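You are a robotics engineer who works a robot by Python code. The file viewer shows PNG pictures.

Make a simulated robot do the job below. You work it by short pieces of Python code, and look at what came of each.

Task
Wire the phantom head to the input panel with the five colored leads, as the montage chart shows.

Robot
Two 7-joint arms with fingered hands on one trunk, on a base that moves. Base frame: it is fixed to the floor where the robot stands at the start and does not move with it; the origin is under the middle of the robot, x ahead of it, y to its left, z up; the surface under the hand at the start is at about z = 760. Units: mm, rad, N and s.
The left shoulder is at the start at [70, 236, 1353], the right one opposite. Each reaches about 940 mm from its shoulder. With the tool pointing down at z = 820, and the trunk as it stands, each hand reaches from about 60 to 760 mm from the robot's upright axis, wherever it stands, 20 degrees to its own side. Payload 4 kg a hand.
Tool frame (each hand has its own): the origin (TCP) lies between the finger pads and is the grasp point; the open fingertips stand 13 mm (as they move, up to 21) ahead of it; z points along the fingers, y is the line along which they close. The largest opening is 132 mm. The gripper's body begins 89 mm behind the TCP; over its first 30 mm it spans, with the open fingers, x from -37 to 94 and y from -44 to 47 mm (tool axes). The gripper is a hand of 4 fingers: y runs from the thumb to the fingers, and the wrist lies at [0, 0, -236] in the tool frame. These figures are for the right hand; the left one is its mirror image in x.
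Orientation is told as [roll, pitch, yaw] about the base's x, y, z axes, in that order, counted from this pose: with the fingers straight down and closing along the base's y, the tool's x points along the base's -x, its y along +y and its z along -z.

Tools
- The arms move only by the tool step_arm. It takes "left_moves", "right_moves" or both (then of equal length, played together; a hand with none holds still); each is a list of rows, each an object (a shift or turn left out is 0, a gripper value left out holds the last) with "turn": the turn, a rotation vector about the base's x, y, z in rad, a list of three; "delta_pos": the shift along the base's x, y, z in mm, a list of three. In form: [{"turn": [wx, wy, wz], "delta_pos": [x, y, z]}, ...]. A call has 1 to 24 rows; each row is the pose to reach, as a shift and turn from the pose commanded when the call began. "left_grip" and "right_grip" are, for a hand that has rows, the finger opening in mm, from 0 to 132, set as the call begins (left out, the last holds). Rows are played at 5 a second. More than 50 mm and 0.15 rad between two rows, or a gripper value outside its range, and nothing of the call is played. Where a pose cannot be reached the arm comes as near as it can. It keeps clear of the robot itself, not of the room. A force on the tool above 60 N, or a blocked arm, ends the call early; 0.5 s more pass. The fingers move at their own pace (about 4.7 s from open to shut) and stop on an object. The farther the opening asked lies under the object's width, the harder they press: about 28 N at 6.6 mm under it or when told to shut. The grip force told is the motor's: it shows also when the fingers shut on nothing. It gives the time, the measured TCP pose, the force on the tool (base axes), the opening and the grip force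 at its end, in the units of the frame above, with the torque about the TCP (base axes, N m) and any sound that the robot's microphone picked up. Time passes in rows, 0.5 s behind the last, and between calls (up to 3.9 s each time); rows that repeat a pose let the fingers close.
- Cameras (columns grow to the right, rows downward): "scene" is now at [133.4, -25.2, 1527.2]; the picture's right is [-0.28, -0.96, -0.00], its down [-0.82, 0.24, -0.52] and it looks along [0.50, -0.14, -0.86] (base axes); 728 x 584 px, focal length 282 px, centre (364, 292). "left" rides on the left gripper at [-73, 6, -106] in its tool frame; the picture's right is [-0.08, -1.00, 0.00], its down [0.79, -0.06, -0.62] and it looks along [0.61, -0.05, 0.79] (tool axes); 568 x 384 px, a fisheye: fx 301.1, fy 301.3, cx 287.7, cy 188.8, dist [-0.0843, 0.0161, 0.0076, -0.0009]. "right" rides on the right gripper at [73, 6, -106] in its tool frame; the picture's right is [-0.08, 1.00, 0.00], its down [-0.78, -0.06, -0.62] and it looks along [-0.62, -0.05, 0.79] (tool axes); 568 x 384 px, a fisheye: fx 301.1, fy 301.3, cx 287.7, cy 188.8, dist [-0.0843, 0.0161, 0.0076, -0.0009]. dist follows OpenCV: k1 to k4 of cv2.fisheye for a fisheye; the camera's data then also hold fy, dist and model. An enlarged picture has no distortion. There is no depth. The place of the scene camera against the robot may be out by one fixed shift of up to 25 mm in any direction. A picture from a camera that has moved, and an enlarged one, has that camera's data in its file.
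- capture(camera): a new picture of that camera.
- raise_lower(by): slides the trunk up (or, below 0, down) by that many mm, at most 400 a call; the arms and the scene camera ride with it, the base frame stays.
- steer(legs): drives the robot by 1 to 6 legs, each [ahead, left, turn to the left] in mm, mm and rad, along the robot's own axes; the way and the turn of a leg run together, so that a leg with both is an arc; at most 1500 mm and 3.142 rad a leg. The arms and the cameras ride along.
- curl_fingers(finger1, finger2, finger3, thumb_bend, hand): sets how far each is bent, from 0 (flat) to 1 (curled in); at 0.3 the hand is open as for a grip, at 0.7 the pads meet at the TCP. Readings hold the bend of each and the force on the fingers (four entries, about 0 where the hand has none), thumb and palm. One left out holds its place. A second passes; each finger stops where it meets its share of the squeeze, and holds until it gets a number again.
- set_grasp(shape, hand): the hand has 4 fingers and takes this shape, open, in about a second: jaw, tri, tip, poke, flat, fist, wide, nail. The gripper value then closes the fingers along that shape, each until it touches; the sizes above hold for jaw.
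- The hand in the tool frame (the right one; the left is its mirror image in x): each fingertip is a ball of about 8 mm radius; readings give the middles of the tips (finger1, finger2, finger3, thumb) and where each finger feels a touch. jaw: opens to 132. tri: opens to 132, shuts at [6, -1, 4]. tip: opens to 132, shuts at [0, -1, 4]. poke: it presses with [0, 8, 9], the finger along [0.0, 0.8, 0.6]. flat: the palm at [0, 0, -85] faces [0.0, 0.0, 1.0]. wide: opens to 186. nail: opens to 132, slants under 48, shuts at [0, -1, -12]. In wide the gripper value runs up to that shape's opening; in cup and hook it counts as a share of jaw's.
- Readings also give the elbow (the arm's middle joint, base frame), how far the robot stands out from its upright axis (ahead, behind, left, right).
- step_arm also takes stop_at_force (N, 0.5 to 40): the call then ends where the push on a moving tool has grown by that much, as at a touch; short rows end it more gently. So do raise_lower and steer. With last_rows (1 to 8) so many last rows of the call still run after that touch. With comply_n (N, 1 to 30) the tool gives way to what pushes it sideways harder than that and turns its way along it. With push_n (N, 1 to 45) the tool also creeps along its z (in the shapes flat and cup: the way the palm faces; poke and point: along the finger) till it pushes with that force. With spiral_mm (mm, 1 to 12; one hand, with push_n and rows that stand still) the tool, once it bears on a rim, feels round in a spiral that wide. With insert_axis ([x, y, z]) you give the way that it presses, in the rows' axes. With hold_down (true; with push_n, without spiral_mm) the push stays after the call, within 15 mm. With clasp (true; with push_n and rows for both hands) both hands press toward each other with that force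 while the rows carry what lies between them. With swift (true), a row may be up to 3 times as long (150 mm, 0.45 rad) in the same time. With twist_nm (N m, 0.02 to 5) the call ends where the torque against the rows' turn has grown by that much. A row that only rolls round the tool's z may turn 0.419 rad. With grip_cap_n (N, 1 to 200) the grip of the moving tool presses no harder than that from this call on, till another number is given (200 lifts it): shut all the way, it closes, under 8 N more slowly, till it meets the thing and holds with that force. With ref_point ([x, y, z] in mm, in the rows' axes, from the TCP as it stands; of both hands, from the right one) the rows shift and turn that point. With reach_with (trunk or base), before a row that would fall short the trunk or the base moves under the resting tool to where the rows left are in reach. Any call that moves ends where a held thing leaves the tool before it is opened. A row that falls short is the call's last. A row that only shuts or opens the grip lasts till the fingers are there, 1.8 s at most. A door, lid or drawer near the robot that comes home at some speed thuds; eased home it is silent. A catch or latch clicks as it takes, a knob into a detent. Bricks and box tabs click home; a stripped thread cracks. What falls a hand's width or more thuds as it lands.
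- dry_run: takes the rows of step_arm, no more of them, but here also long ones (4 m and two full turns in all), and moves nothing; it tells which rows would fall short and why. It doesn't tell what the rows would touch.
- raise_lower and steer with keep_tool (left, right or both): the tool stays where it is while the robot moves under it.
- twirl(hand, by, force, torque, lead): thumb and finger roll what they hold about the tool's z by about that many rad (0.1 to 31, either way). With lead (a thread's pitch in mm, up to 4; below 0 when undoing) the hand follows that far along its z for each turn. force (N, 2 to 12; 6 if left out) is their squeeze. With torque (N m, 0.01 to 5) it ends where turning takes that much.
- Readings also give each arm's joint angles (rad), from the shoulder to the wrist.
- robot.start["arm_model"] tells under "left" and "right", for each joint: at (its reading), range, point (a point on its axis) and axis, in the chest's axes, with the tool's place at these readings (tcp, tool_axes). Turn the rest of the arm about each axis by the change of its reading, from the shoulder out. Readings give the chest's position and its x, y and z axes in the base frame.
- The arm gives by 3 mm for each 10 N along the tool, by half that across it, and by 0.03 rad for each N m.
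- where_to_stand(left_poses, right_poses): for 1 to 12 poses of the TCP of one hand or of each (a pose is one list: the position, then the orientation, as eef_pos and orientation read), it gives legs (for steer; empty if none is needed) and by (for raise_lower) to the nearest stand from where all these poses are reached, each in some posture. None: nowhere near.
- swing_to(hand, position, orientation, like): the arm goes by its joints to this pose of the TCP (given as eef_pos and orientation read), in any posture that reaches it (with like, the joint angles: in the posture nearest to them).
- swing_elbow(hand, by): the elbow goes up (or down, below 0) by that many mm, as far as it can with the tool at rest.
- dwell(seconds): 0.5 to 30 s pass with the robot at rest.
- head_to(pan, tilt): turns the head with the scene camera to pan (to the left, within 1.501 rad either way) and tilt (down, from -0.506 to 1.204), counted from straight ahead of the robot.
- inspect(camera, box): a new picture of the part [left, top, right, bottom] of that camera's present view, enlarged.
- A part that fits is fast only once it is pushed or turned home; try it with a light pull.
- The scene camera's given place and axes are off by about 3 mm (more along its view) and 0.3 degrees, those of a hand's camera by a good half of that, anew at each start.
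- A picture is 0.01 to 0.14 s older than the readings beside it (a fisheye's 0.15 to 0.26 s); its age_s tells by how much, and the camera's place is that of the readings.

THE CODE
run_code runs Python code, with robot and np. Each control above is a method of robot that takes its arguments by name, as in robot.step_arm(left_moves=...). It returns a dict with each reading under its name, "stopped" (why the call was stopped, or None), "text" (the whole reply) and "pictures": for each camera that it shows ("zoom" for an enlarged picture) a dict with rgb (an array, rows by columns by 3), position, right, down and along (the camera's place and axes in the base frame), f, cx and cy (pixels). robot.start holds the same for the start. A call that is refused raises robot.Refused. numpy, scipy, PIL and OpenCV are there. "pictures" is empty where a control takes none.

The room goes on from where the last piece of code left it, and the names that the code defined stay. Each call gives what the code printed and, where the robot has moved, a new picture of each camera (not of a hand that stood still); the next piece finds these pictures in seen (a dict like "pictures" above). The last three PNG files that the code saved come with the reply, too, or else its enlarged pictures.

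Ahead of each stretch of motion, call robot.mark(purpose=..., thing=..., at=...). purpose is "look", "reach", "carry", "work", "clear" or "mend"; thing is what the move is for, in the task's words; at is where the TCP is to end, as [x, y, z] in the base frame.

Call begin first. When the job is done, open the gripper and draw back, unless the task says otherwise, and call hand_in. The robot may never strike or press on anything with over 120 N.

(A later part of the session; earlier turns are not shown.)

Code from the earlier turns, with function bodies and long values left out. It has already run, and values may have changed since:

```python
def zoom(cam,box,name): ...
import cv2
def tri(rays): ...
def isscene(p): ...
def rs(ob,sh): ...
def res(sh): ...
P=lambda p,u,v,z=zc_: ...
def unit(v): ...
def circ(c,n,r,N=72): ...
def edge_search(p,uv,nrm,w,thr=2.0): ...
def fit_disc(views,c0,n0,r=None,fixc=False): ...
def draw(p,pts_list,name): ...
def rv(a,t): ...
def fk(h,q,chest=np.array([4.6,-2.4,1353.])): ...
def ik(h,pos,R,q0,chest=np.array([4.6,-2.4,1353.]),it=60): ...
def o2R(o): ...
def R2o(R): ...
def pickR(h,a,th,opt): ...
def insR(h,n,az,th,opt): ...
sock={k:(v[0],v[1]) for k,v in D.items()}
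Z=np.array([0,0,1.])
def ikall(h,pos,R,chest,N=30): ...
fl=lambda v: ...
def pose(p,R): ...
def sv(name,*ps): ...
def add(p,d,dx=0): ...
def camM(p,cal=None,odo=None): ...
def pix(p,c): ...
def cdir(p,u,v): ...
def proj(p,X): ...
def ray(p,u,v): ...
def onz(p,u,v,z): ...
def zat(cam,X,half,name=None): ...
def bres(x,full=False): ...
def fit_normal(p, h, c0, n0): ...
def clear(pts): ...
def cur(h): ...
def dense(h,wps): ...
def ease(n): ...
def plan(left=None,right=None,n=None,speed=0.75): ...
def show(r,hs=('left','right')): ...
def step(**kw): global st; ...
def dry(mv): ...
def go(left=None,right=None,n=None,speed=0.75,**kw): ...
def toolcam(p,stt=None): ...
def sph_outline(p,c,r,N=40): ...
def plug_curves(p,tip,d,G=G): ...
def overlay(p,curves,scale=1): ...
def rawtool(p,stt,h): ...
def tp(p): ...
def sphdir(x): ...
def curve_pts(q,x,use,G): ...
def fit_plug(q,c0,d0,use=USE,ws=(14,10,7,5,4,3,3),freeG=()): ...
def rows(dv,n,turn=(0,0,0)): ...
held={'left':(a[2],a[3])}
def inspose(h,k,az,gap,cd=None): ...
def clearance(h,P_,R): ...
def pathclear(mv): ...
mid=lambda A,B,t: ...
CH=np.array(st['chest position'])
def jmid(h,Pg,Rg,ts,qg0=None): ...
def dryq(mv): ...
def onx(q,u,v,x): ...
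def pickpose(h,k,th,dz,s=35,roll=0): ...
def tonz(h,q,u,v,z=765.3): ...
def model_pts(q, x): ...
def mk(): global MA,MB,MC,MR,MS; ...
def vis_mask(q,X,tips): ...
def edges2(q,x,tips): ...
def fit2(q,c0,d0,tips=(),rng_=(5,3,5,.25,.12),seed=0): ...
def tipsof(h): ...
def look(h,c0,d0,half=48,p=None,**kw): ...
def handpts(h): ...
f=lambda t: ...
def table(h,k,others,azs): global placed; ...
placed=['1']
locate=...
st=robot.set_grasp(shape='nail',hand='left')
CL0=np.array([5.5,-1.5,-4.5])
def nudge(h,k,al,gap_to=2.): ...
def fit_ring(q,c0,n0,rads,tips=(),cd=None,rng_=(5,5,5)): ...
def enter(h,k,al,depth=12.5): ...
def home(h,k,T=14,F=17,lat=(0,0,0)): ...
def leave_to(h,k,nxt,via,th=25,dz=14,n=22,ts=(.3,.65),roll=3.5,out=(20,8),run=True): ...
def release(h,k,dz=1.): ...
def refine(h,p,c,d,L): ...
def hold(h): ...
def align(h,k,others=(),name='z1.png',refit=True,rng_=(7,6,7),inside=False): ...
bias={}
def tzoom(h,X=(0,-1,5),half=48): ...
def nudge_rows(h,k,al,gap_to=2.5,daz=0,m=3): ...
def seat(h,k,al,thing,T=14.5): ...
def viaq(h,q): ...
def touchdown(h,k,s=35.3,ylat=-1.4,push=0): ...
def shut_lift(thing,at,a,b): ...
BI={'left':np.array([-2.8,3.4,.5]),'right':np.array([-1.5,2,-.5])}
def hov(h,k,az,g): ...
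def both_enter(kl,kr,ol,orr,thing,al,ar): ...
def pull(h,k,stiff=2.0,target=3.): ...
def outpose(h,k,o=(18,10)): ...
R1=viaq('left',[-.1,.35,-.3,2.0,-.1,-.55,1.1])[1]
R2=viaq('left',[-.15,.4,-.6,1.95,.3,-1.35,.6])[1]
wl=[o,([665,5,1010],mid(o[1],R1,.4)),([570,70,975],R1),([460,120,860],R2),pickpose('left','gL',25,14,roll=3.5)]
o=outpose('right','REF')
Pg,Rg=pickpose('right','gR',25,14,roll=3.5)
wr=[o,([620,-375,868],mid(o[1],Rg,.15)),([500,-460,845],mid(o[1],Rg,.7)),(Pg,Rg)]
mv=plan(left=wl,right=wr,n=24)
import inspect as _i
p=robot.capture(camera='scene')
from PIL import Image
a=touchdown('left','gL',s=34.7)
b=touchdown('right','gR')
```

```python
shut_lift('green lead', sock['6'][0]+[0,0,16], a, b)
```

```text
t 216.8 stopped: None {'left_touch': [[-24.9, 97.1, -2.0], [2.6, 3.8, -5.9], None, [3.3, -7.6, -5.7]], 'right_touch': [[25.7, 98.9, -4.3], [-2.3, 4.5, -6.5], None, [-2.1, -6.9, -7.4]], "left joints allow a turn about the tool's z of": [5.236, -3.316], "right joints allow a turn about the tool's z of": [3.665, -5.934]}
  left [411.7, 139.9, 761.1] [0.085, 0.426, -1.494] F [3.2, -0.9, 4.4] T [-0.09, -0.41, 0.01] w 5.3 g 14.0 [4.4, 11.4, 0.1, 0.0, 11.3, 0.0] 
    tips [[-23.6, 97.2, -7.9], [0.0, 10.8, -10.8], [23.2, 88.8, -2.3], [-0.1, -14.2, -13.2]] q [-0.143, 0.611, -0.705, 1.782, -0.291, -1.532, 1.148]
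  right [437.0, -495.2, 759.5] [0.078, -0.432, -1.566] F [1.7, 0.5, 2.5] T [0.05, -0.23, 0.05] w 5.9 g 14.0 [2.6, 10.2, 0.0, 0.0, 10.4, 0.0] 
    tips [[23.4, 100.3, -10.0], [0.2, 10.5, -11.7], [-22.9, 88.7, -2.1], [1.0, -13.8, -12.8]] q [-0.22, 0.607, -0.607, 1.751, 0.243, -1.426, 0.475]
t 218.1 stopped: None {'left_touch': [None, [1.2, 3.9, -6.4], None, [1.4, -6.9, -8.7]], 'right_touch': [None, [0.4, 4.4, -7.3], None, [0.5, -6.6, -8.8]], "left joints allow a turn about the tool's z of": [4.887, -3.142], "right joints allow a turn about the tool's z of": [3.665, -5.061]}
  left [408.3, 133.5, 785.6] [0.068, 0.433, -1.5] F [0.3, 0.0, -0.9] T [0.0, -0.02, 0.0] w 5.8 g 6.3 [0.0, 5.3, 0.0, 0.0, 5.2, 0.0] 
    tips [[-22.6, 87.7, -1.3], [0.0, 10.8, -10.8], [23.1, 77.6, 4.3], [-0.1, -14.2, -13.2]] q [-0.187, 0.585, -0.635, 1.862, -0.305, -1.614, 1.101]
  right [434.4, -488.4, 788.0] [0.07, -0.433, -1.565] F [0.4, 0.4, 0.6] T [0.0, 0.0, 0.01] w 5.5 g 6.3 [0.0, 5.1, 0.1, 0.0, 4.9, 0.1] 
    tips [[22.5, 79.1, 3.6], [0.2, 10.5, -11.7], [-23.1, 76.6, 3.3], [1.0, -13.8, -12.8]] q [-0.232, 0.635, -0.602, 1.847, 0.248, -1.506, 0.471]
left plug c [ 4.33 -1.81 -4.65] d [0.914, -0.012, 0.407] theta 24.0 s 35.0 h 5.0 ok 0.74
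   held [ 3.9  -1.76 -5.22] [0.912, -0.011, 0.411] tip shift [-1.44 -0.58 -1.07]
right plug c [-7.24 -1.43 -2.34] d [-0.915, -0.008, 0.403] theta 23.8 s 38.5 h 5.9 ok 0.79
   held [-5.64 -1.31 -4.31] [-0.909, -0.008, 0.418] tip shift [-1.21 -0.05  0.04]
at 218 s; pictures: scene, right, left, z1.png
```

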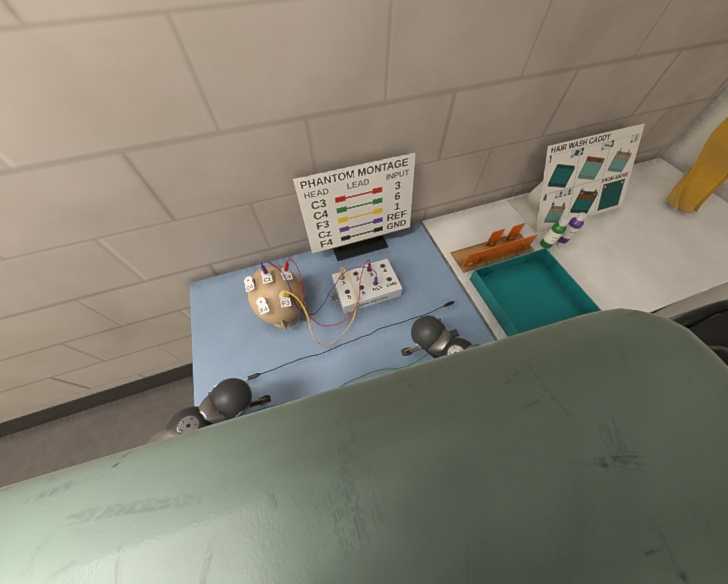

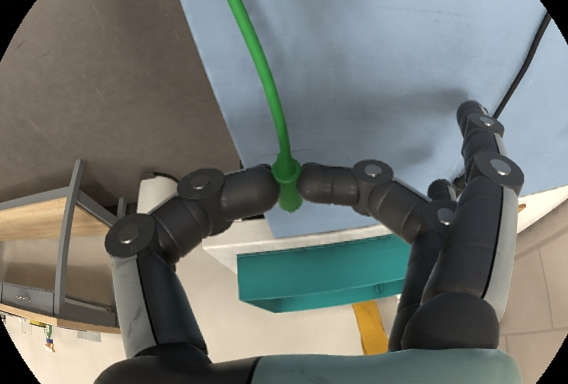

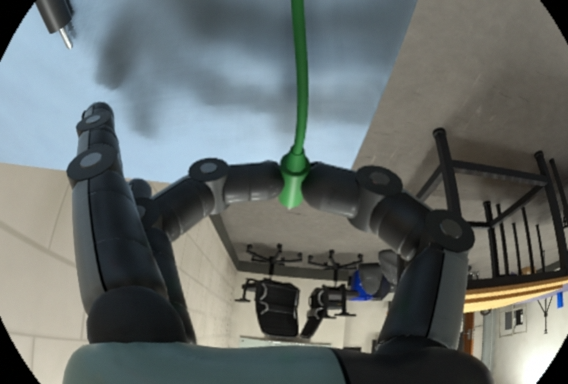

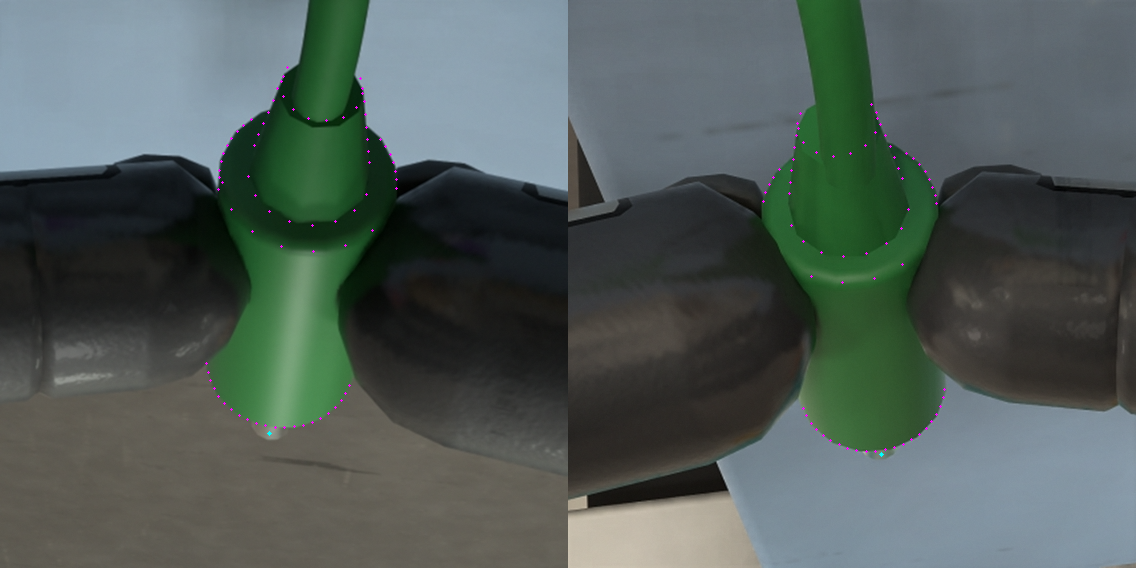

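```python
for az in (-20,-30,-38,-42,-48,-55,-65):
    Pg,Rg=inspose('right','6',az,-14.5)
    q,e,m,pts=ik('right',Pg,Rg,[-.1,.5,-.6,1.9,0,-.3,0],CH)
    print('R',az,{k:round(v,1) for k,v in clearance('right',Pg,Rg).items()},np.round(q,2),round(e,1),round(m,2),'z',np.round(Rg[:,2],2),'y',np.round(Rg[:,1],2))
for az in (-10,-25,-40,-48,-55,-70):
    Pg,Rg=inspose('left','C4',az,-14.5)
    q,e,m,pts=ik('left',Pg,Rg,[-.1,.5,-.6,1.9,0,-.3,0],CH)
    print('L',az,{k:round(v,1) for k,v in clearance('left',Pg,Rg).items()},np.round(q,2),round(e,1),round(m,2),'z',np.round(Rg[:,2],2),'y',np.round(Rg[:,1],2))
print(sock['C4'],sock['F4'],BI,bias)
```

```text
R -20 {'head': np.float64(115.3), 'panel': np.float64(-11.4), 'table': np.float64(38.9), 'chart': np.float64(149.3), 'posts': np.float64(140.8), 'plugs': np.float64(15.6)} [ 0.02 -0.01 -0.57  1.2   0.84 -0.21  1.84] 0.0 0.39 z [ 0.85 -0.31 -0.42] y [-0.34 -0.94  0.01]
R -30 {'head': np.float64(110.2), 'panel': np.float64(-5.2), 'table': np.float64(38.9), 'chart': np.float64(143.6), 'posts': np.float64(113.5), 'plugs': np.float64(21.3)} [ 0.1  -0.12 -0.59  1.04  1.02 -0.21  1.89] 0.0 0.28 z [ 0.79 -0.46 -0.42] y [-0.5  -0.87  0.01]
R -38 {'head': np.float64(94.9), 'panel': np.float64(4.1), 'table': np.float64(38.9), 'chart': np.float64(139.2), 'posts': np.float64(85.0), 'plugs': np.float64(25.9)} [ 0.2  -0.22 -0.55  0.85  1.14 -0.19  1.96] 0.0 0.18 z [ 0.71 -0.56 -0.42] y [-0.62 -0.79  0.01]
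R -42 {'head': np.float64(86.4), 'panel': np.float64(8.3), 'table': np.float64(38.9), 'chart': np.float64(137.0), 'posts': np.float64(70.5), 'plugs': np.float64(28.1)} [ 0.25 -0.29 -0.49  0.73  1.19 -0.16  1.99] 0.0 0.12 z [ 0.67 -0.61 -0.42] y [-0.67 -0.74  0.01]
R -48 {'head': np.float64(66.2), 'panel': np.float64(12.1), 'table': np.float64(38.9), 'chart': np.float64(133.8), 'posts': np.float64(48.8), 'plugs': np.float64(26.4)} [ 0.38 -0.4  -0.23  0.51  1.21  0.03  2.01] 11.8 0.0 z [ 0.61 -0.68 -0.42] y [-0.74 -0.67  0.01]
R -55 {'head': np.float64(42.8), 'panel': np.float64(12.1), 'table': np.float64(38.9), 'chart': np.float64(127.8), 'posts': np.float64(23.4), 'plugs': np.float64(18.8)} [ 0.61 -0.4   0.48  0.27  1.15  0.57  1.89] 124.9 0.0 z [ 0.52 -0.75 -0.42] y [-0.82 -0.57  0.01]
R -65 {'head': np.float64(10.6), 'panel': np.float64(12.1), 'table': np.float64(38.9), 'chart': np.float64(117.6), 'posts': np.float64(-10.9), 'plugs': np.float64(6.7)} [ 0.77 -0.4   1.42  0.08  0.59  1.26  1.29] 23.5 0.0 z [ 0.38 -0.82 -0.42] y [-0.91 -0.42  0.01]
L -10 {'head': np.float64(23.2), 'panel': np.float64(255.0), 'table': np.float64(152.7), 'chart': np.float64(101.1), 'posts': np.float64(8.6), 'plugs': np.float64(19.0)} [-0.14  0.25 -0.33  1.72  0.08 -0.22  2.02] 0.0 0.65 z [ 0.94 -0.23 -0.25] y [ 0.17  0.96 -0.24]
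L -25 {'head': np.float64(23.5), 'panel': np.float64(259.9), 'table': np.float64(156.8), 'chart': np.float64(81.1), 'posts': np.float64(8.6), 'plugs': np.float64(26.8)} [-0.1   0.32 -0.21  1.64 -0.26 -0.04  2.02] 0.0 0.72 z [ 0.87 -0.45 -0.2 ] y [ 0.41  0.89 -0.19]
L -40 {'head': np.float64(24.1), 'panel': np.float64(263.9), 'table': np.float64(162.4), 'chart': np.float64(62.5), 'posts': np.float64(8.0), 'plugs': np.float64(35.1)} [ 0.02  0.42 -0.22  1.49 -0.52  0.18  1.99] 0.0 0.82 z [ 0.75 -0.65 -0.16] y [ 0.64  0.76 -0.13]
L -48 {'head': np.float64(24.5), 'panel': np.float64(266.5), 'table': np.float64(165.9), 'chart': np.float64(54.1), 'posts': np.float64(7.6), 'plugs': np.float64(38.7)} [ 0.11  0.49 -0.28  1.38 -0.62  0.31  1.96] 0.0 0.85 z [ 0.66 -0.74 -0.14] y [ 0.74  0.67 -0.09]
L -55 {'head': np.float64(24.8), 'panel': np.float64(269.0), 'table': np.float64(165.8), 'chart': np.float64(48.0), 'posts': np.float64(7.4), 'plugs': np.float64(40.3)} [ 0.22  0.55 -0.39  1.28 -0.68  0.44  1.92] 0.0 0.78 z [ 0.57 -0.81 -0.13] y [ 0.82  0.58 -0.05]
L -70 {'head': np.float64(25.7), 'panel': np.float64(273.8), 'table': np.float64(165.0), 'chart': np.float64(39.6), 'posts': np.float64(7.3), 'plugs': np.float64(43.5)} [ 0.55  0.62 -0.79  1.   -0.75  0.78  1.83] 0.0 0.71 z [ 0.35 -0.93 -0.13] y [0.94 0.35 0.03]
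(array([714.6 ,  -8.  , 947.76]), array([-0.11,  0.27,  0.96])) (array([642.24, -32.94, 941.7 ]), array([-0.4 ,  0.15,  0.9 ])) {'left': array([-2.8,  3.4,  0.5]), 'right': array([-1.5,  2. , -0.5])} {'3': array([-1.82,  2.9 ,  0.04]), 'C3': array([-3.12,  4.6 ,  0.21]), 'REF': array([-1.8 ,  2.97,  0.62]), 'Cz': array([-1.45,  2.51, -0.37])}
at 218 s; pictures: none, as the robot has not moved
```

```python
Pgr,Rgr=inspose('right','6',-41,80)
Pgl,Rgl=inspose('left','C4',-45,7)
Pr,Rr=cur('right');Pl,Rl=cur('left')
RL1=viaq('left',[-.15,.4,-.6,1.95,.2,-1.5,.7])[1]; RL2=viaq('left',[-.3,.3,-.3,2.2,0,-1.0,.85])[1]
wl=[([465,95,845],RL1),([520,45,960],RL2)]
wr=[([480,-455,830],mid(Rr,Rgr,.15)),([560,-405,900],mid(Rr,Rgr,.5))]
mv=plan(left=wl,right=wr,n=18);pathclear(mv)
print([int(np.linalg.norm(Pl+l['delta_pos']-Pr-r['delta_pos'])) for l,r in zip(mv['left_moves'],mv['right_moves'])],np.linalg.norm(Pl-Pr))
print(ik('right',Pgr,Rgr,[-.1,.5,-.6,1.9,0,-.3,0],CH)[:3])
if dryq(mv):
    robot.mark(purpose='carry',thing='green lead, plugs for C4 and input 6',at=fl(inspose('right','6',-41,-14.5)[0]))
    step(**mv); sv('z1.png',hold('left'),hold('right'))
```

```text
left 18 {'head': (107, 10), 'panel': (315, 4), 'table': (16, 0), 'chart': (257, 14), 'posts': (97, 11), 'plugs': (159, 14)}
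right 18 {'head': (245, 12), 'panel': (83, 5), 'table': (19, 0), 'chart': (233, 15), 'posts': (235, 13), 'plugs': (130, 8)}
[618, 610, 599, 584, 570, 557, 544, 532, 521, 510, 499, 489, 480, 472, 465, 460, 457, 455] 622.452070443982
(array([ 0.12, -0.24, -0.53,  1.26,  1.27, -0.27,  1.6 ]), np.float64(6.476462819943415e-13), np.float64(0.15944972202870547))
DRY every row is in reach
t 222.1 stopped: None {'left_touch': [None, [0.9, 3.9, -6.3], None, [1.0, -7.2, -8.1]], 'right_touch': [None, [-2.0, 3.9, -8.2], None, [-0.9, -6.7, -7.7]], "left joints allow a turn about the tool's z of": [4.189, -1.92], "right joints allow a turn about the tool's z of": [2.793, -6.283]}
  left [522.5, 45.0, 961.9] [0.742, -0.434, -1.356] F [0.0, 0.0, -0.2] T [-0.02, -0.01, -0.03] w 5.6 g 6.5 [0.0, 5.1, 0.1, 0.0, 5.2, 0.0] 
    tips [[-22.6, 87.7, -1.3], [0.0, 10.8, -10.8], [23.3, 76.9, 4.4], [-0.1, -14.2, -13.2]] q [-0.651, 0.278, -0.094, 2.318, -0.115, -0.787, 0.824]
  right [562.0, -405.5, 897.0] [0.596, 0.314, -2.511] F [-0.7, 0.0, 0.5] T [-0.02, 0.0, -0.03] w 5.5 g 5.8 [0.0, 5.2, 0.0, 0.0, 5.3, 0.1] 
    tips [[22.5, 79.1, 3.6], [0.2, 10.5, -11.7], [-23.1, 76.6, 3.3], [1.0, -13.8, -12.8]] q [0.393, 0.778, -1.454, 1.986, 1.134, -1.412, 1.337]
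left plug c [ 4.73 -1.77 -4.23] d [0.92, -0.007, 0.392] theta 23.1 s 35.4 h 5.3 ok 0.81
   held [ 3.95 -1.68 -5.25] [0.917, -0.007, 0.399] tip shift [ 0.2   0.2  -0.35]
right plug c [-7.36 -1.41 -2.24] d [-0.917, -0.002, 0.399] theta 23.5 s 38.6 h 6.0 ok 0.77
   held [-5.67 -1.31 -4.33] [-0.91, -0.004, 0.414] tip shift [-0.08  0.13 -0.13]
at 222 s; pictures: scene, right, left, z1.png
```

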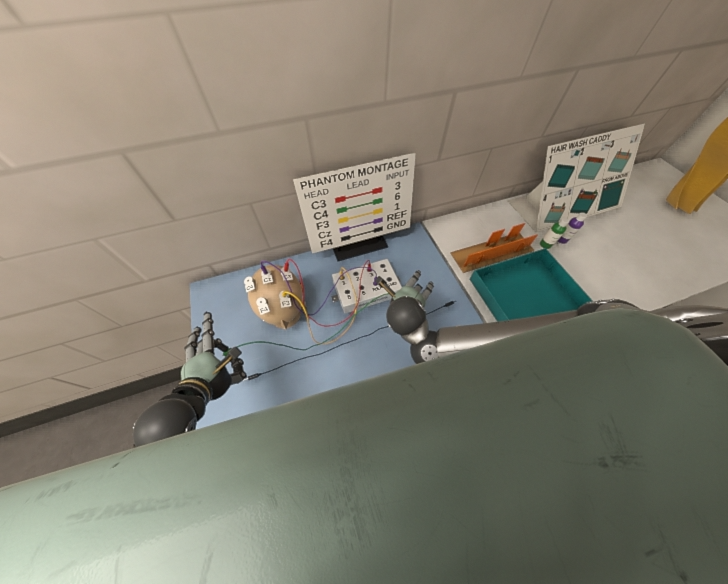

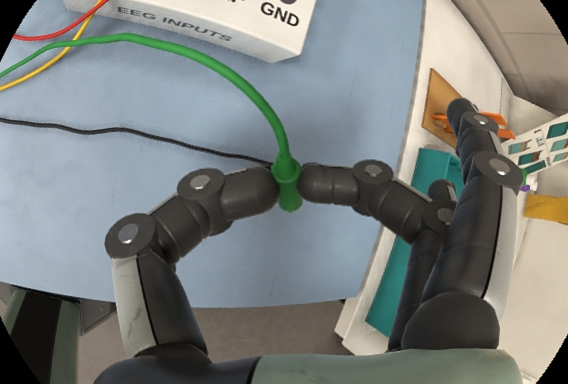

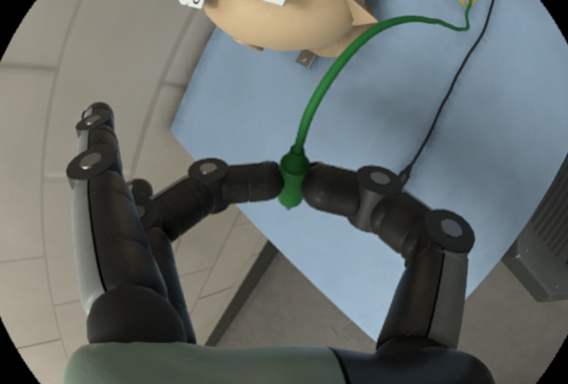

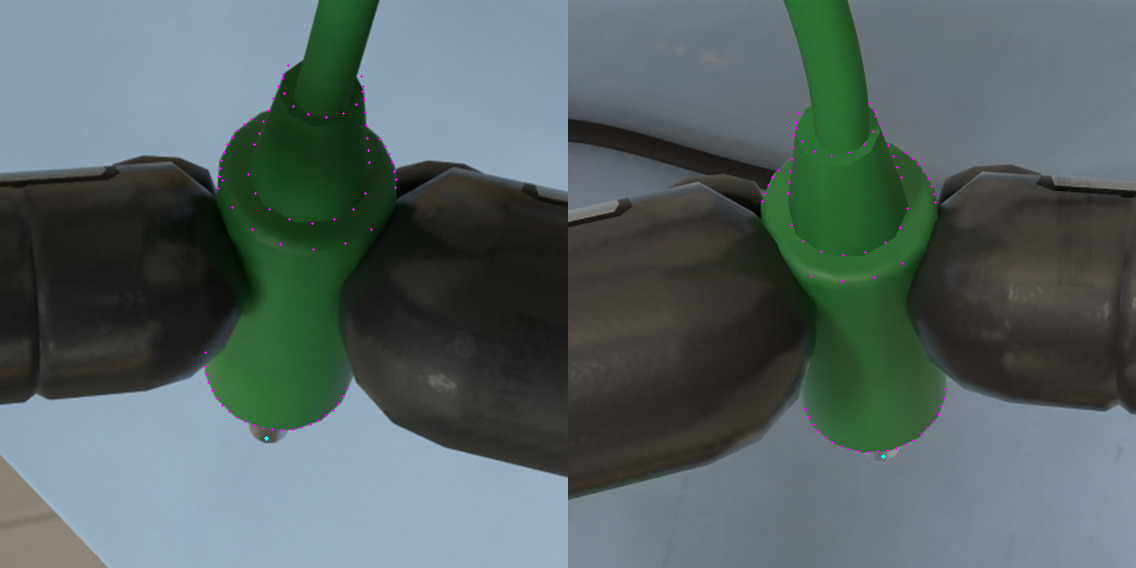

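```python
Pgr,Rgr=hov('right','6',-41,72)
Pgl,Rgl=hov('left','C4',-45,7)
Pr,Rr=cur('right');Pl,Rl=cur('left')
print(Pgl,Pgr)
wl=[([590,45,1025],mid(Rl,Rgl,.5)),([670,28,1030],mid(Rl,Rgl,.9)),hov('left','C4',-45,22),hov('left','C4',-45,7)]
wr=[([630,-360,935],mid(Rr,Rgr,.6)),(Pgr,Rgr)]
mv=plan(left=wl,right=wr,n=22);pathclear(mv)
print([int(np.linalg.norm(Pl+l['delta_pos']-Pr-r['delta_pos'])) for l,r in zip(mv['left_moves'],mv['right_moves'])])
if dryq(mv):
    robot.mark(purpose='carry',thing='green lead, plugs for C4 and input 6',at=fl(inspose('right','6',-41,-14.5)[0]))
    step(**mv); al=align('left','C4',['F4'],'z2.png'); sv('z1.png',hold('right'),zat('scene',[660,-230,860],75))
```

```text
[713.27   2.41 985.19] [ 692.98 -320.42  912.95]
left 22 {'head': (47, 21), 'panel': (285, 21), 'table': (185, 21), 'chart': (62, 21), 'posts': (29, 21), 'plugs': (47, 21)}
right 22 {'head': (103, 21), 'panel': (75, 21), 'table': (124, 21), 'chart': (139, 21), 'posts': (99, 21), 'plugs': (66, 21)}
[456, 454, 452, 449, 446, 443, 440, 436, 432, 428, 423, 418, 412, 405, 398, 390, 382, 369, 355, 342, 335, 331]
DRY every row is in reach
t 227.5 stopped: None {'left_touch': [None, [0.8, 3.9, -6.6], None, [0.9, -7.7, -7.9]], 'right_touch': [None, [-0.4, 3.2, -6.8], None, [-0.7, -6.9, -7.7]], "left joints allow a turn about the tool's z of": [5.76, -1.396], "right joints allow a turn about the tool's z of": [0.175, -6.283]}
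  left [711.7, 5.0, 982.3] [-0.686, -1.386, -0.102] F [-0.4, -0.9, -1.2] T [0.04, -0.01, 0.03] w 5.6 g 6.6 [0.0, 5.1, 0.1, 0.1, 5.3, 0.1] 
    tips [[-22.6, 87.7, -1.3], [0.0, 10.8, -10.8], [23.3, 76.9, 4.4], [-0.1, -14.2, -13.2]] q [0.005, 0.368, -0.023, 1.501, -0.782, 0.171, 1.895]
  right [693.3, -320.5, 915.3] [0.016, 1.142, 2.442] F [0.3, 0.3, -0.5] T [-0.01, -0.03, 0.04] w 5.4 g 6.2 [0.0, 5.7, 0.0, 0.0, 5.4, 0.0] 
    tips [[22.5, 77.9, 4.1], [0.2, 10.5, -11.7], [-23.1, 76.6, 3.3], [1.0, -13.8, -12.8]] q [0.981, 0.185, -2.231, 1.281, 1.176, -1.833, 2.948]
left plug c [ 3.67 -1.63 -5.9 ] d [0.907, -0.011, 0.42] theta 24.8 s 33.9 h 4.0 ok 0.79
   held [ 4.09 -1.67 -5.36] [0.909, -0.011, 0.416] tip shift [-0.07 -0.09  0.38]
left C4 lateral [ 2.25 -2.61  1.01] gap 7.6 tilt [0.015, 0.002, 0.001] inliers 35 65 depths [160.82] socket seen at [-2.15  2.89 -1.92]
right plug c [-7.28 -1.32 -2.35] d [-0.915, 0.003, 0.403] theta 23.7 s 38.6 h 5.9 ok 0.74
   held [-5.65 -1.22 -4.32] [-0.91, 0.003, 0.414] tip shift [0.02 0.27 0.03]
at 228 s; pictures: scene, right, left, z2.png, z1.png
```

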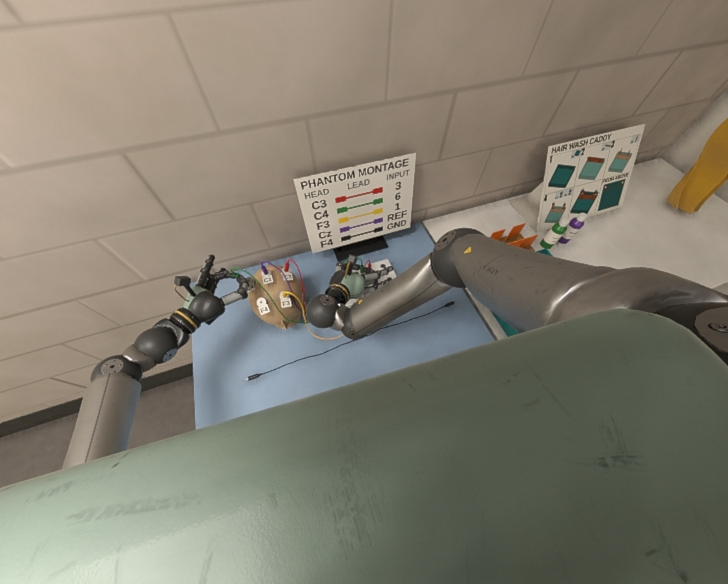

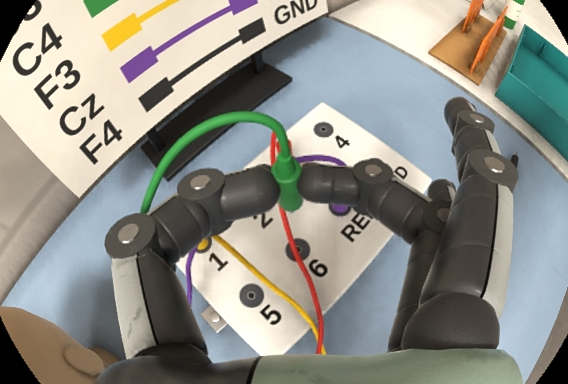

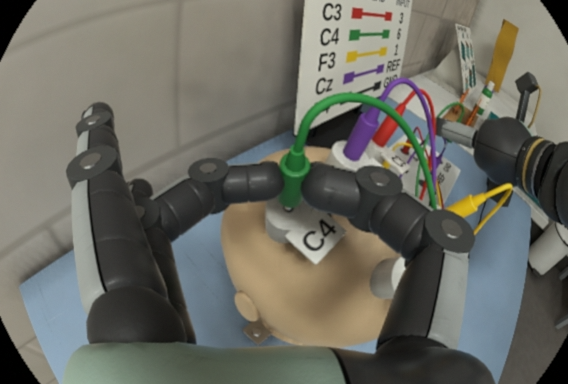

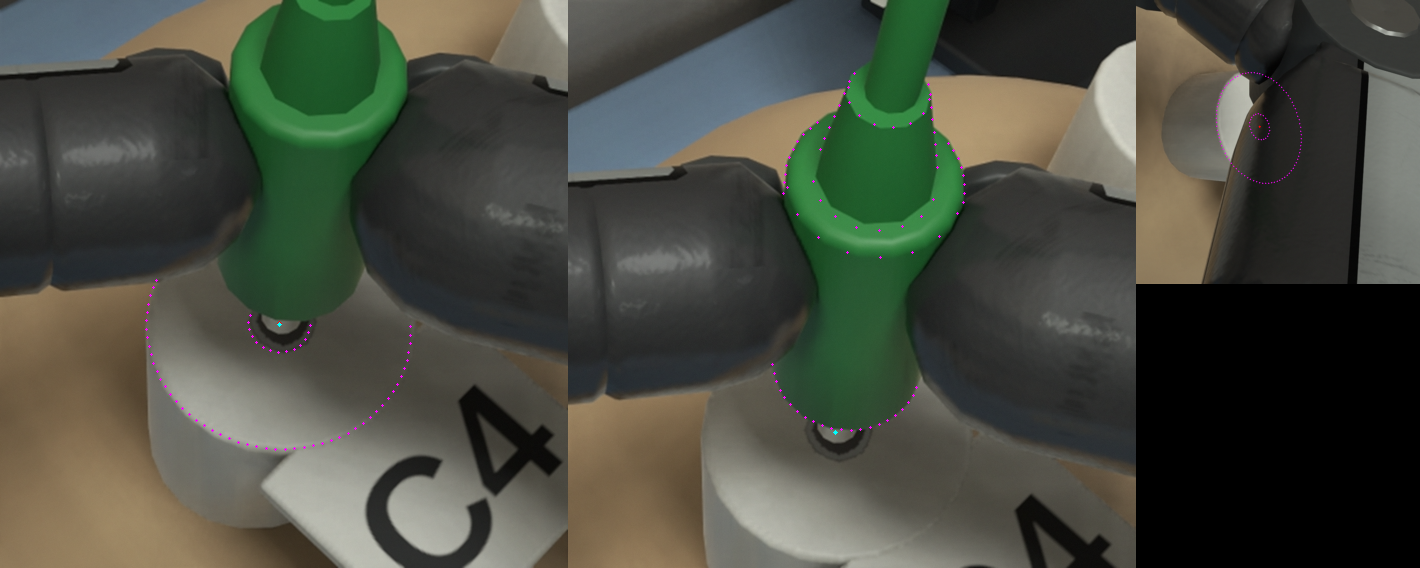

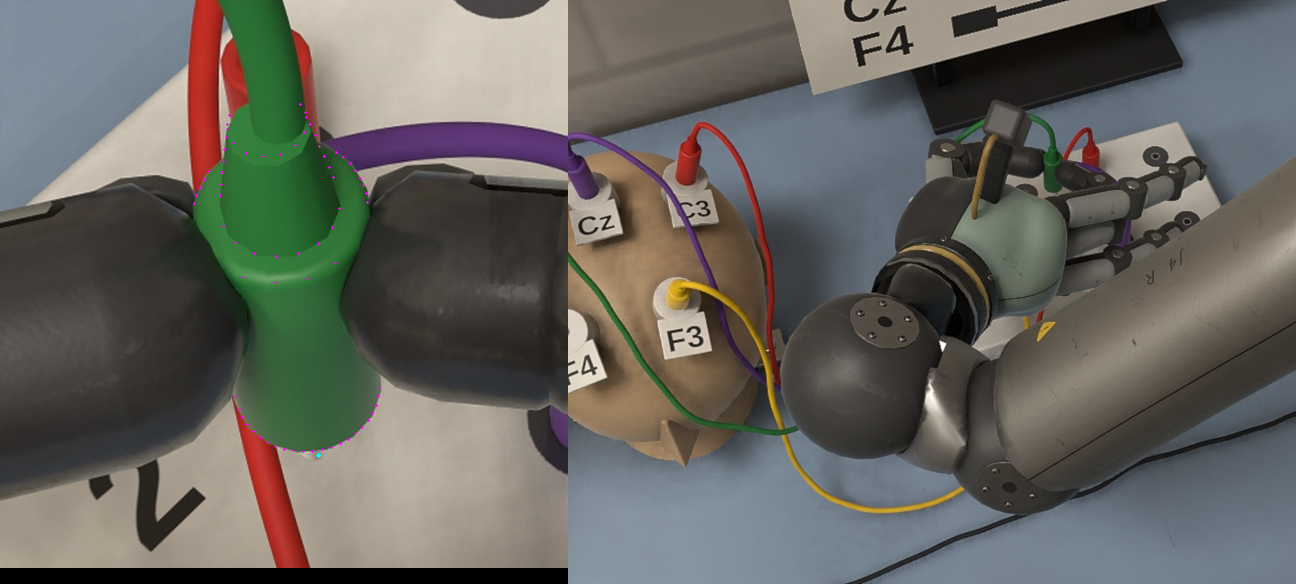

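```python
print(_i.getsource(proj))
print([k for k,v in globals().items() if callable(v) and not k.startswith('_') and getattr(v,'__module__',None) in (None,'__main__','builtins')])
zs=zat('scene',[660,-230,860],75)
zr=zat('right',[690,-317,815],110,'z1.png')
print(st['right_elbow'] if 'right_elbow' in st else [k for k in st])
P_,R=cur('right')
print(dryq({'right_moves':rows([0,0,-90],6)}))
print(robot.start['arm_model']['right']['joints'] if 'joints' in robot.start['arm_model']['right'] else robot.start['arm_model']['right'])
```

```text
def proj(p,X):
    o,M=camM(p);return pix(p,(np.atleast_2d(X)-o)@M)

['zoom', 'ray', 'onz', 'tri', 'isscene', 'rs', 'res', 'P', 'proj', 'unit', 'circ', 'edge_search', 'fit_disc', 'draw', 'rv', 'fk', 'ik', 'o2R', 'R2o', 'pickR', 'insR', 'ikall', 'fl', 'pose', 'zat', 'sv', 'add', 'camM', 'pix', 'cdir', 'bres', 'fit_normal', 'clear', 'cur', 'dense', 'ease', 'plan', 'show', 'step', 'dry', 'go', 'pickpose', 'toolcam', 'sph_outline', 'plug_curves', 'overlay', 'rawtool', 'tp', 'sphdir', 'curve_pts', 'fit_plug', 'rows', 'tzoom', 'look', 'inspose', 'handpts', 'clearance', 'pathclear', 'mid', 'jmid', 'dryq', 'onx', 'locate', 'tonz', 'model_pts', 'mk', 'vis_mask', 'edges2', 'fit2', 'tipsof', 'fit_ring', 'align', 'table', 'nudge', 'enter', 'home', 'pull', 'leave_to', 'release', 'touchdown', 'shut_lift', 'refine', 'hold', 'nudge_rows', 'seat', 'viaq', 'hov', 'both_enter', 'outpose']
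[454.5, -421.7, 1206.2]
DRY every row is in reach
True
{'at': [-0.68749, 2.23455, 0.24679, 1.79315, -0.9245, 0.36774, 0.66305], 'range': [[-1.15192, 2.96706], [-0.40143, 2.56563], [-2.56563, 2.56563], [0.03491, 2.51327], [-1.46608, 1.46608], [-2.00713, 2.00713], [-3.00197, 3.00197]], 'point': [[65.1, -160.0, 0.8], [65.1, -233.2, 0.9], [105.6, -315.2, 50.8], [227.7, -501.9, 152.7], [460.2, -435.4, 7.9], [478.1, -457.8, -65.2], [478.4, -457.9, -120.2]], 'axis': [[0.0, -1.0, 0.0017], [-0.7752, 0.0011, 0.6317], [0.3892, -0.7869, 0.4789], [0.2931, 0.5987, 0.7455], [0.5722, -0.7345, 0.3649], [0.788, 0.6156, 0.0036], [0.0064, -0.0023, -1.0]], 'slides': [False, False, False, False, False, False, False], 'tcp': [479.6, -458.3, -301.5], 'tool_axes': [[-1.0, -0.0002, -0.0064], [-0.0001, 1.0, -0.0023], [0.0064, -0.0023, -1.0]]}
at 228 s; pictures: scene, z1.png
```

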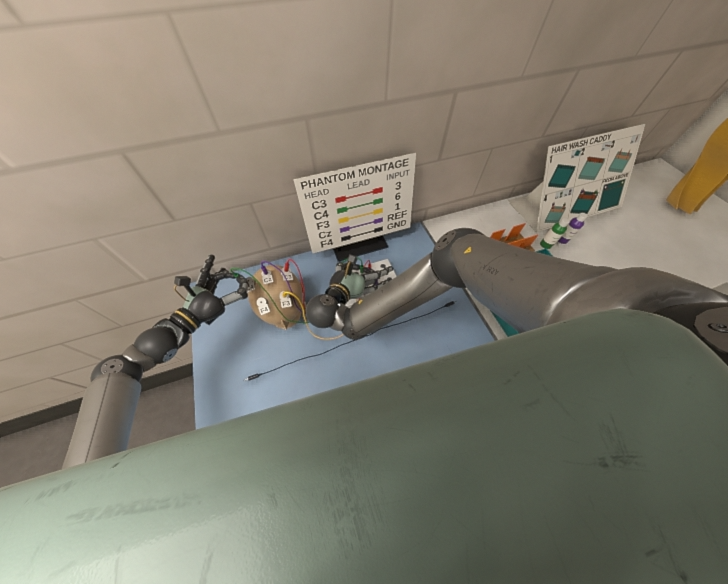

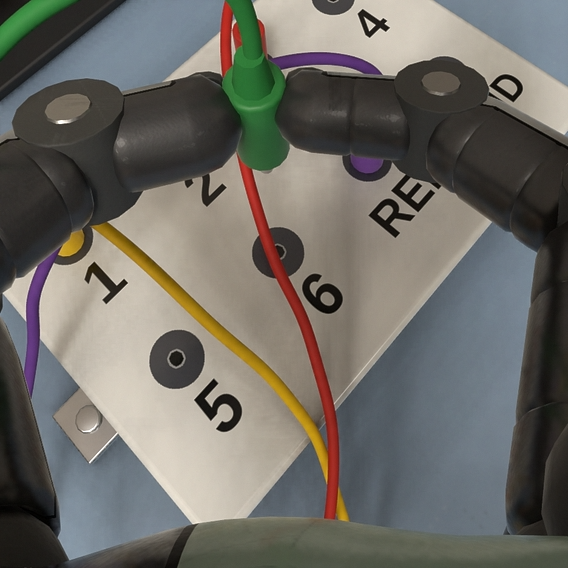

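```python
def curve3(pa,A,pb,B,zs_=np.arange(800,910,1.)):
    B=np.array(B,float);Bd=np.vstack([np.linspace(B[i],B[i+1],40) for i in range(len(B)-1)])
    out=[]
    for uv in A:
        X=np.array([onz(pa,*uv,z) if len(_i.signature(onz).parameters)==4 else onz(pa,uv,z) for z in zs_]);U=proj(pb,X)
        d=np.linalg.norm(U[:,None]-Bd,axis=2).min(1);i=d.argmin();out.append(X[i])
        print(uv,np.round(X[i],1),'rel6 (fw,side,up)',np.round([(X[i]-sock['6'][0])@unit(R[:,2]*[1,1,0]),(X[i]-sock['6'][0])@unit(R[:,1]*[1,1,0]),X[i][2]-809.6],1),round(d[i],1),'z range',zs_[d<2.5][[0,-1]] if (d<2.5).any() else None)
    return np.array(out)
red=curve3(zr,[(226,20),(226,60),(244,165),(253,205),(270,250),(288,290),(305,325),(320,375),(331,425),(334,470),(331,510)],zs,[(526,145),(522,128),(512,132),(503,147),(495,170),(487,200),(482,240),(480,270),(478,300),(470,340),(455,378),(430,408),(400,428)])
yel=curve3(zr,[(100,228),(140,258),(180,298),(220,334),(260,364),(295,405),(320,450)],zs,[(390,180),(395,163),(408,178),(425,208),(445,250),(456,290),(462,330),(460,380),(452,420)])
pur=curve3(zr,[(280,62),(320,58),(350,60),(375,72)],zs,[(558,210),(553,185),(535,168),(500,160),(460,163),(420,178),(390,203)])
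```

```text
(p, u, v, z)
(226, 20) [ 737.9 -344.9  871. ] rel6 (fw,side,up) [ 53.8 -10.1  61.4] 0.1 z range [800. 878.]
(226, 60) [ 731.  -337.8  864. ] rel6 (fw,side,up) [ 44.  -11.   54.4] 0.1 z range [856. 872.]
(244, 165) [ 707.4 -322.   848. ] rel6 (fw,side,up) [15.7 -7.5 38.4] 0.2 z range [837. 858.]
(253, 205) [ 700.6 -318.1  833. ] rel6 (fw,side,up) [ 8.1 -5.9 23.4] 0.2 z range [821. 844.]
(270, 250) [ 687.2 -312.7  828. ] rel6 (fw,side,up) [-5.5 -1.3 18.4] 0.2 z range [813. 840.]
(288, 290) [ 674.5 -308.4  826. ] rel6 (fw,side,up) [-18.    3.7  16.4] 0.1 z range [813. 840.]
(305, 325) [ 663.1 -304.4  829. ] rel6 (fw,side,up) [-29.2   8.3  19.4] 0.2 z range [816. 842.]
(320, 375) [ 650.7 -298.6  818. ] rel6 (fw,side,up) [-42.3  12.    8.4] 0.1 z range [809. 828.]
(331, 425) [ 638.7 -291.7  808. ] rel6 (fw,side,up) [-55.9  14.6  -1.6] 0.3 z range [800. 818.]
(334, 470) [ 629.2 -283.6  800. ] rel6 (fw,side,up) [-68.4  14.7  -9.6] 0.3 z range [800. 807.]
(331, 510) [ 622.4 -275.3  800. ] rel6 (fw,side,up) [-79.   12.9  -9.6] 4.3 z range None
(100, 228) [ 709.9 -278.1  875. ] rel6 (fw,side,up) [-11.2 -42.3  65.4] 0.1 z range [867. 883.]
(140, 258) [ 697.2 -280.8  874. ] rel6 (fw,side,up) [-19.1 -31.9  64.4] 0.4 z range [864. 881.]
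(180, 298) [ 682.6 -281.8  875. ] rel6 (fw,side,up) [-29.4 -21.6  65.4] 0.3 z range [867. 884.]
(220, 334) [ 669.9 -283.3  875. ] rel6 (fw,side,up) [-38.  -12.2  65.4] 0.2 z range [867. 884.]
(260, 364) [ 661.5 -286.3  853. ] rel6 (fw,side,up) [-42.4  -4.4  43.4] 0.1 z range [835. 869.]
(295, 405) [ 649.1 -286.6  838. ] rel6 (fw,side,up) [-51.5   3.9  28.4] 0.1 z range [800. 865.]
(320, 450) [ 637.6 -283.3  867. ] rel6 (fw,side,up) [-62.3   9.   57.4] 0.2 z range [800. 884.]
(280, 62) [ 700.4 -332.8  902. ] rel6 (fw,side,up) [17.5  5.3 92.4] 0.2 z range [800. 909.]
(320, 58) [ 715.6 -363.3  854. ] rel6 (fw,side,up) [49.1 18.4 44.4] 0.2 z range [839. 909.]
(350, 60) [ 700.8 -359.6  873. ] rel6 (fw,side,up) [35.5 25.3 63.4] 0.1 z range [860. 885.]
(375, 72) [ 693.5 -362.1  872. ] rel6 (fw,side,up) [31.6 32.  62.4] 0.2 z range [867. 876.]
at 228 s; pictures: none, as the robot has not moved
```

```python
def scheck(h,k,name='z3.png',half=20):
    p=zat('scene',sock[k][0],half);P_,R=cur(h);im=p['rgb'].copy()
    tip=P_+R@(held[h][0]+held[h][1]*28.5)
    for X,c in ((sock[k][0],(255,0,255)),(tip-bias.get(k,BI[h]),(0,255,255))):
        u,v=proj(p,X)[0];cv2.circle(im,(int(u),int(v)),2,c,-1);print((round(u,1),round(v,1)))
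    a_=proj(p,sock[k][0])[0];b_=proj(p,sock[k][0]+sock[k][1]*30)[0]
    for t in np.linspace(0,1,11): cv2.circle(im,tuple(int(x) for x in a_+(b_-a_)*t),1,(255,0,0),-1)
    Image.fromarray(im).save(name);return p
p=scheck('left','C4')
```

```text
(np.float64(360.4), np.float64(297.8))
(np.float64(328.0), np.float64(302.6))
at 228 s; pictures: z3.png
```

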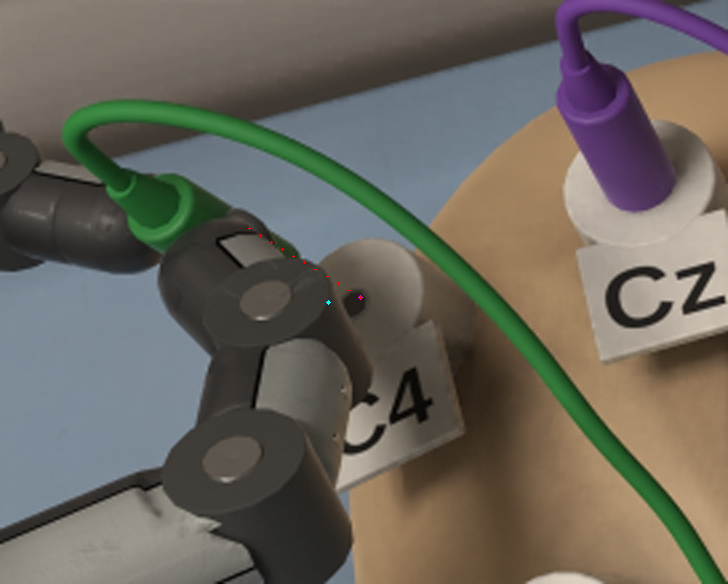

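```python
al2=(al[0]*3.15/np.linalg.norm(al[0]),6.7,al[2])
Pg,Rg=hov('right','6',-41,0);sd=unit(Rg[:,1]*[1,1,0]);fw=unit(Rg[:,2]*[1,1,0])
P_,R=cur('right')
print(Pg,P_)
wr=[(Pg+sd*7+Z*45,R),(Pg+sd*8+Z*15,R),(Pg+sd*6.5+Z*5,R)]
mv=plan(right=wr,n=10);n_=len(mv['right_moves'])
mv.update(nudge_rows('left','C4',al2,3,m=n_));pathclear(mv)
if dryq(mv):
    robot.mark(purpose='carry',thing='green lead, plugs for C4 and input 6',at=fl(inspose('right','6',-41,-14.5)[0]))
    step(**mv); al=align('left','C4',[],'z2.png'); ar=align('right','6',['5'],'z1.png')
```

```text
[ 693.01 -320.36  840.93] [ 693.3 -320.5  915.3]
left 10 {'head': (42, 9), 'panel': (281, 9), 'table': (179, 9), 'chart': (61, 9), 'posts': (24, 9), 'plugs': (46, 9)}
right 10 {'head': (94, 9), 'panel': (18, 9), 'table': (57, 9), 'chart': (139, 0), 'posts': (82, 9), 'plugs': (28, 9)}
DRY every row is in reach
t 230.5 stopped: None {'left_touch': [None, [1.1, 4.5, -6.4], None, [1.1, -6.9, -8.0]], 'right_touch': [None, [-0.7, 4.5, -6.7], None, [-0.9, -7.2, -7.9]], "left joints allow a turn about the tool's z of": [5.76, -1.571], "right joints allow a turn about the tool's z of": [0.873, -6.283]}
  left [715.2, -0.5, 982.1] [-0.686, -1.386, -0.1] F [0.8, 0.0, 0.0] T [0.02, -0.04, 0.0] w 5.6 g 6.6 [0.0, 5.3, 0.0, 0.0, 5.3, 0.0] 
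    tips [[-22.6, 87.7, -1.3], [0.0, 10.8, -10.8], [23.3, 76.9, 4.4], [-0.1, -14.2, -13.2]] q [0.017, 0.36, -0.031, 1.489, -0.777, 0.166, 1.89]
  right [686.5, -323.8, 843.5] [0.016, 1.142, 2.442] F [-0.4, -0.6, -0.4] T [-0.02, -0.01, 0.01] w 5.4 g 5.9 [0.1, 5.6, 0.1, 0.0, 5.6, 0.0] 
    tips [[22.5, 77.9, 4.1], [0.2, 10.5, -11.7], [-23.1, 76.6, 3.3], [1.0, -13.8, -12.8]] q [0.682, 0.117, -1.955, 0.941, 1.223, -1.503, 2.796]
left plug c [ 3.69 -1.63 -5.86] d [0.908, -0.011, 0.42] theta 24.8 s 33.9 h 4.0 ok 0.74
   held [ 4.08 -1.66 -5.35] [0.909, -0.01, 0.416] tip shift [-0.    0.02 -0.01]
left C4 lateral [-1.82  1.23 -0.56] gap 2.3 tilt [0.013, 0.002, 0.001] inliers 54 82 depths [153.57] socket seen at [-3.3   2.69  1.43]
right plug c [-7.37 -1.32 -2.2 ] d [-0.916, 0.004, 0.401] theta 23.6 s 38.7 h 6.0 ok 0.63
   held [-5.67 -1.25 -4.33] [-0.91, 0.0, 0.415] tip shift [-0.   -0.1   0.01]
right 6 lateral [5.63 4.61 0.  ] gap 2.9 tilt [0.005, -0.005, 0.0] inliers 53 67 depths [155.84 156.59] socket seen at [-2.55  3.03 -0.82]
at 231 s; pictures: scene, right, left, z2.png, z1.png
```

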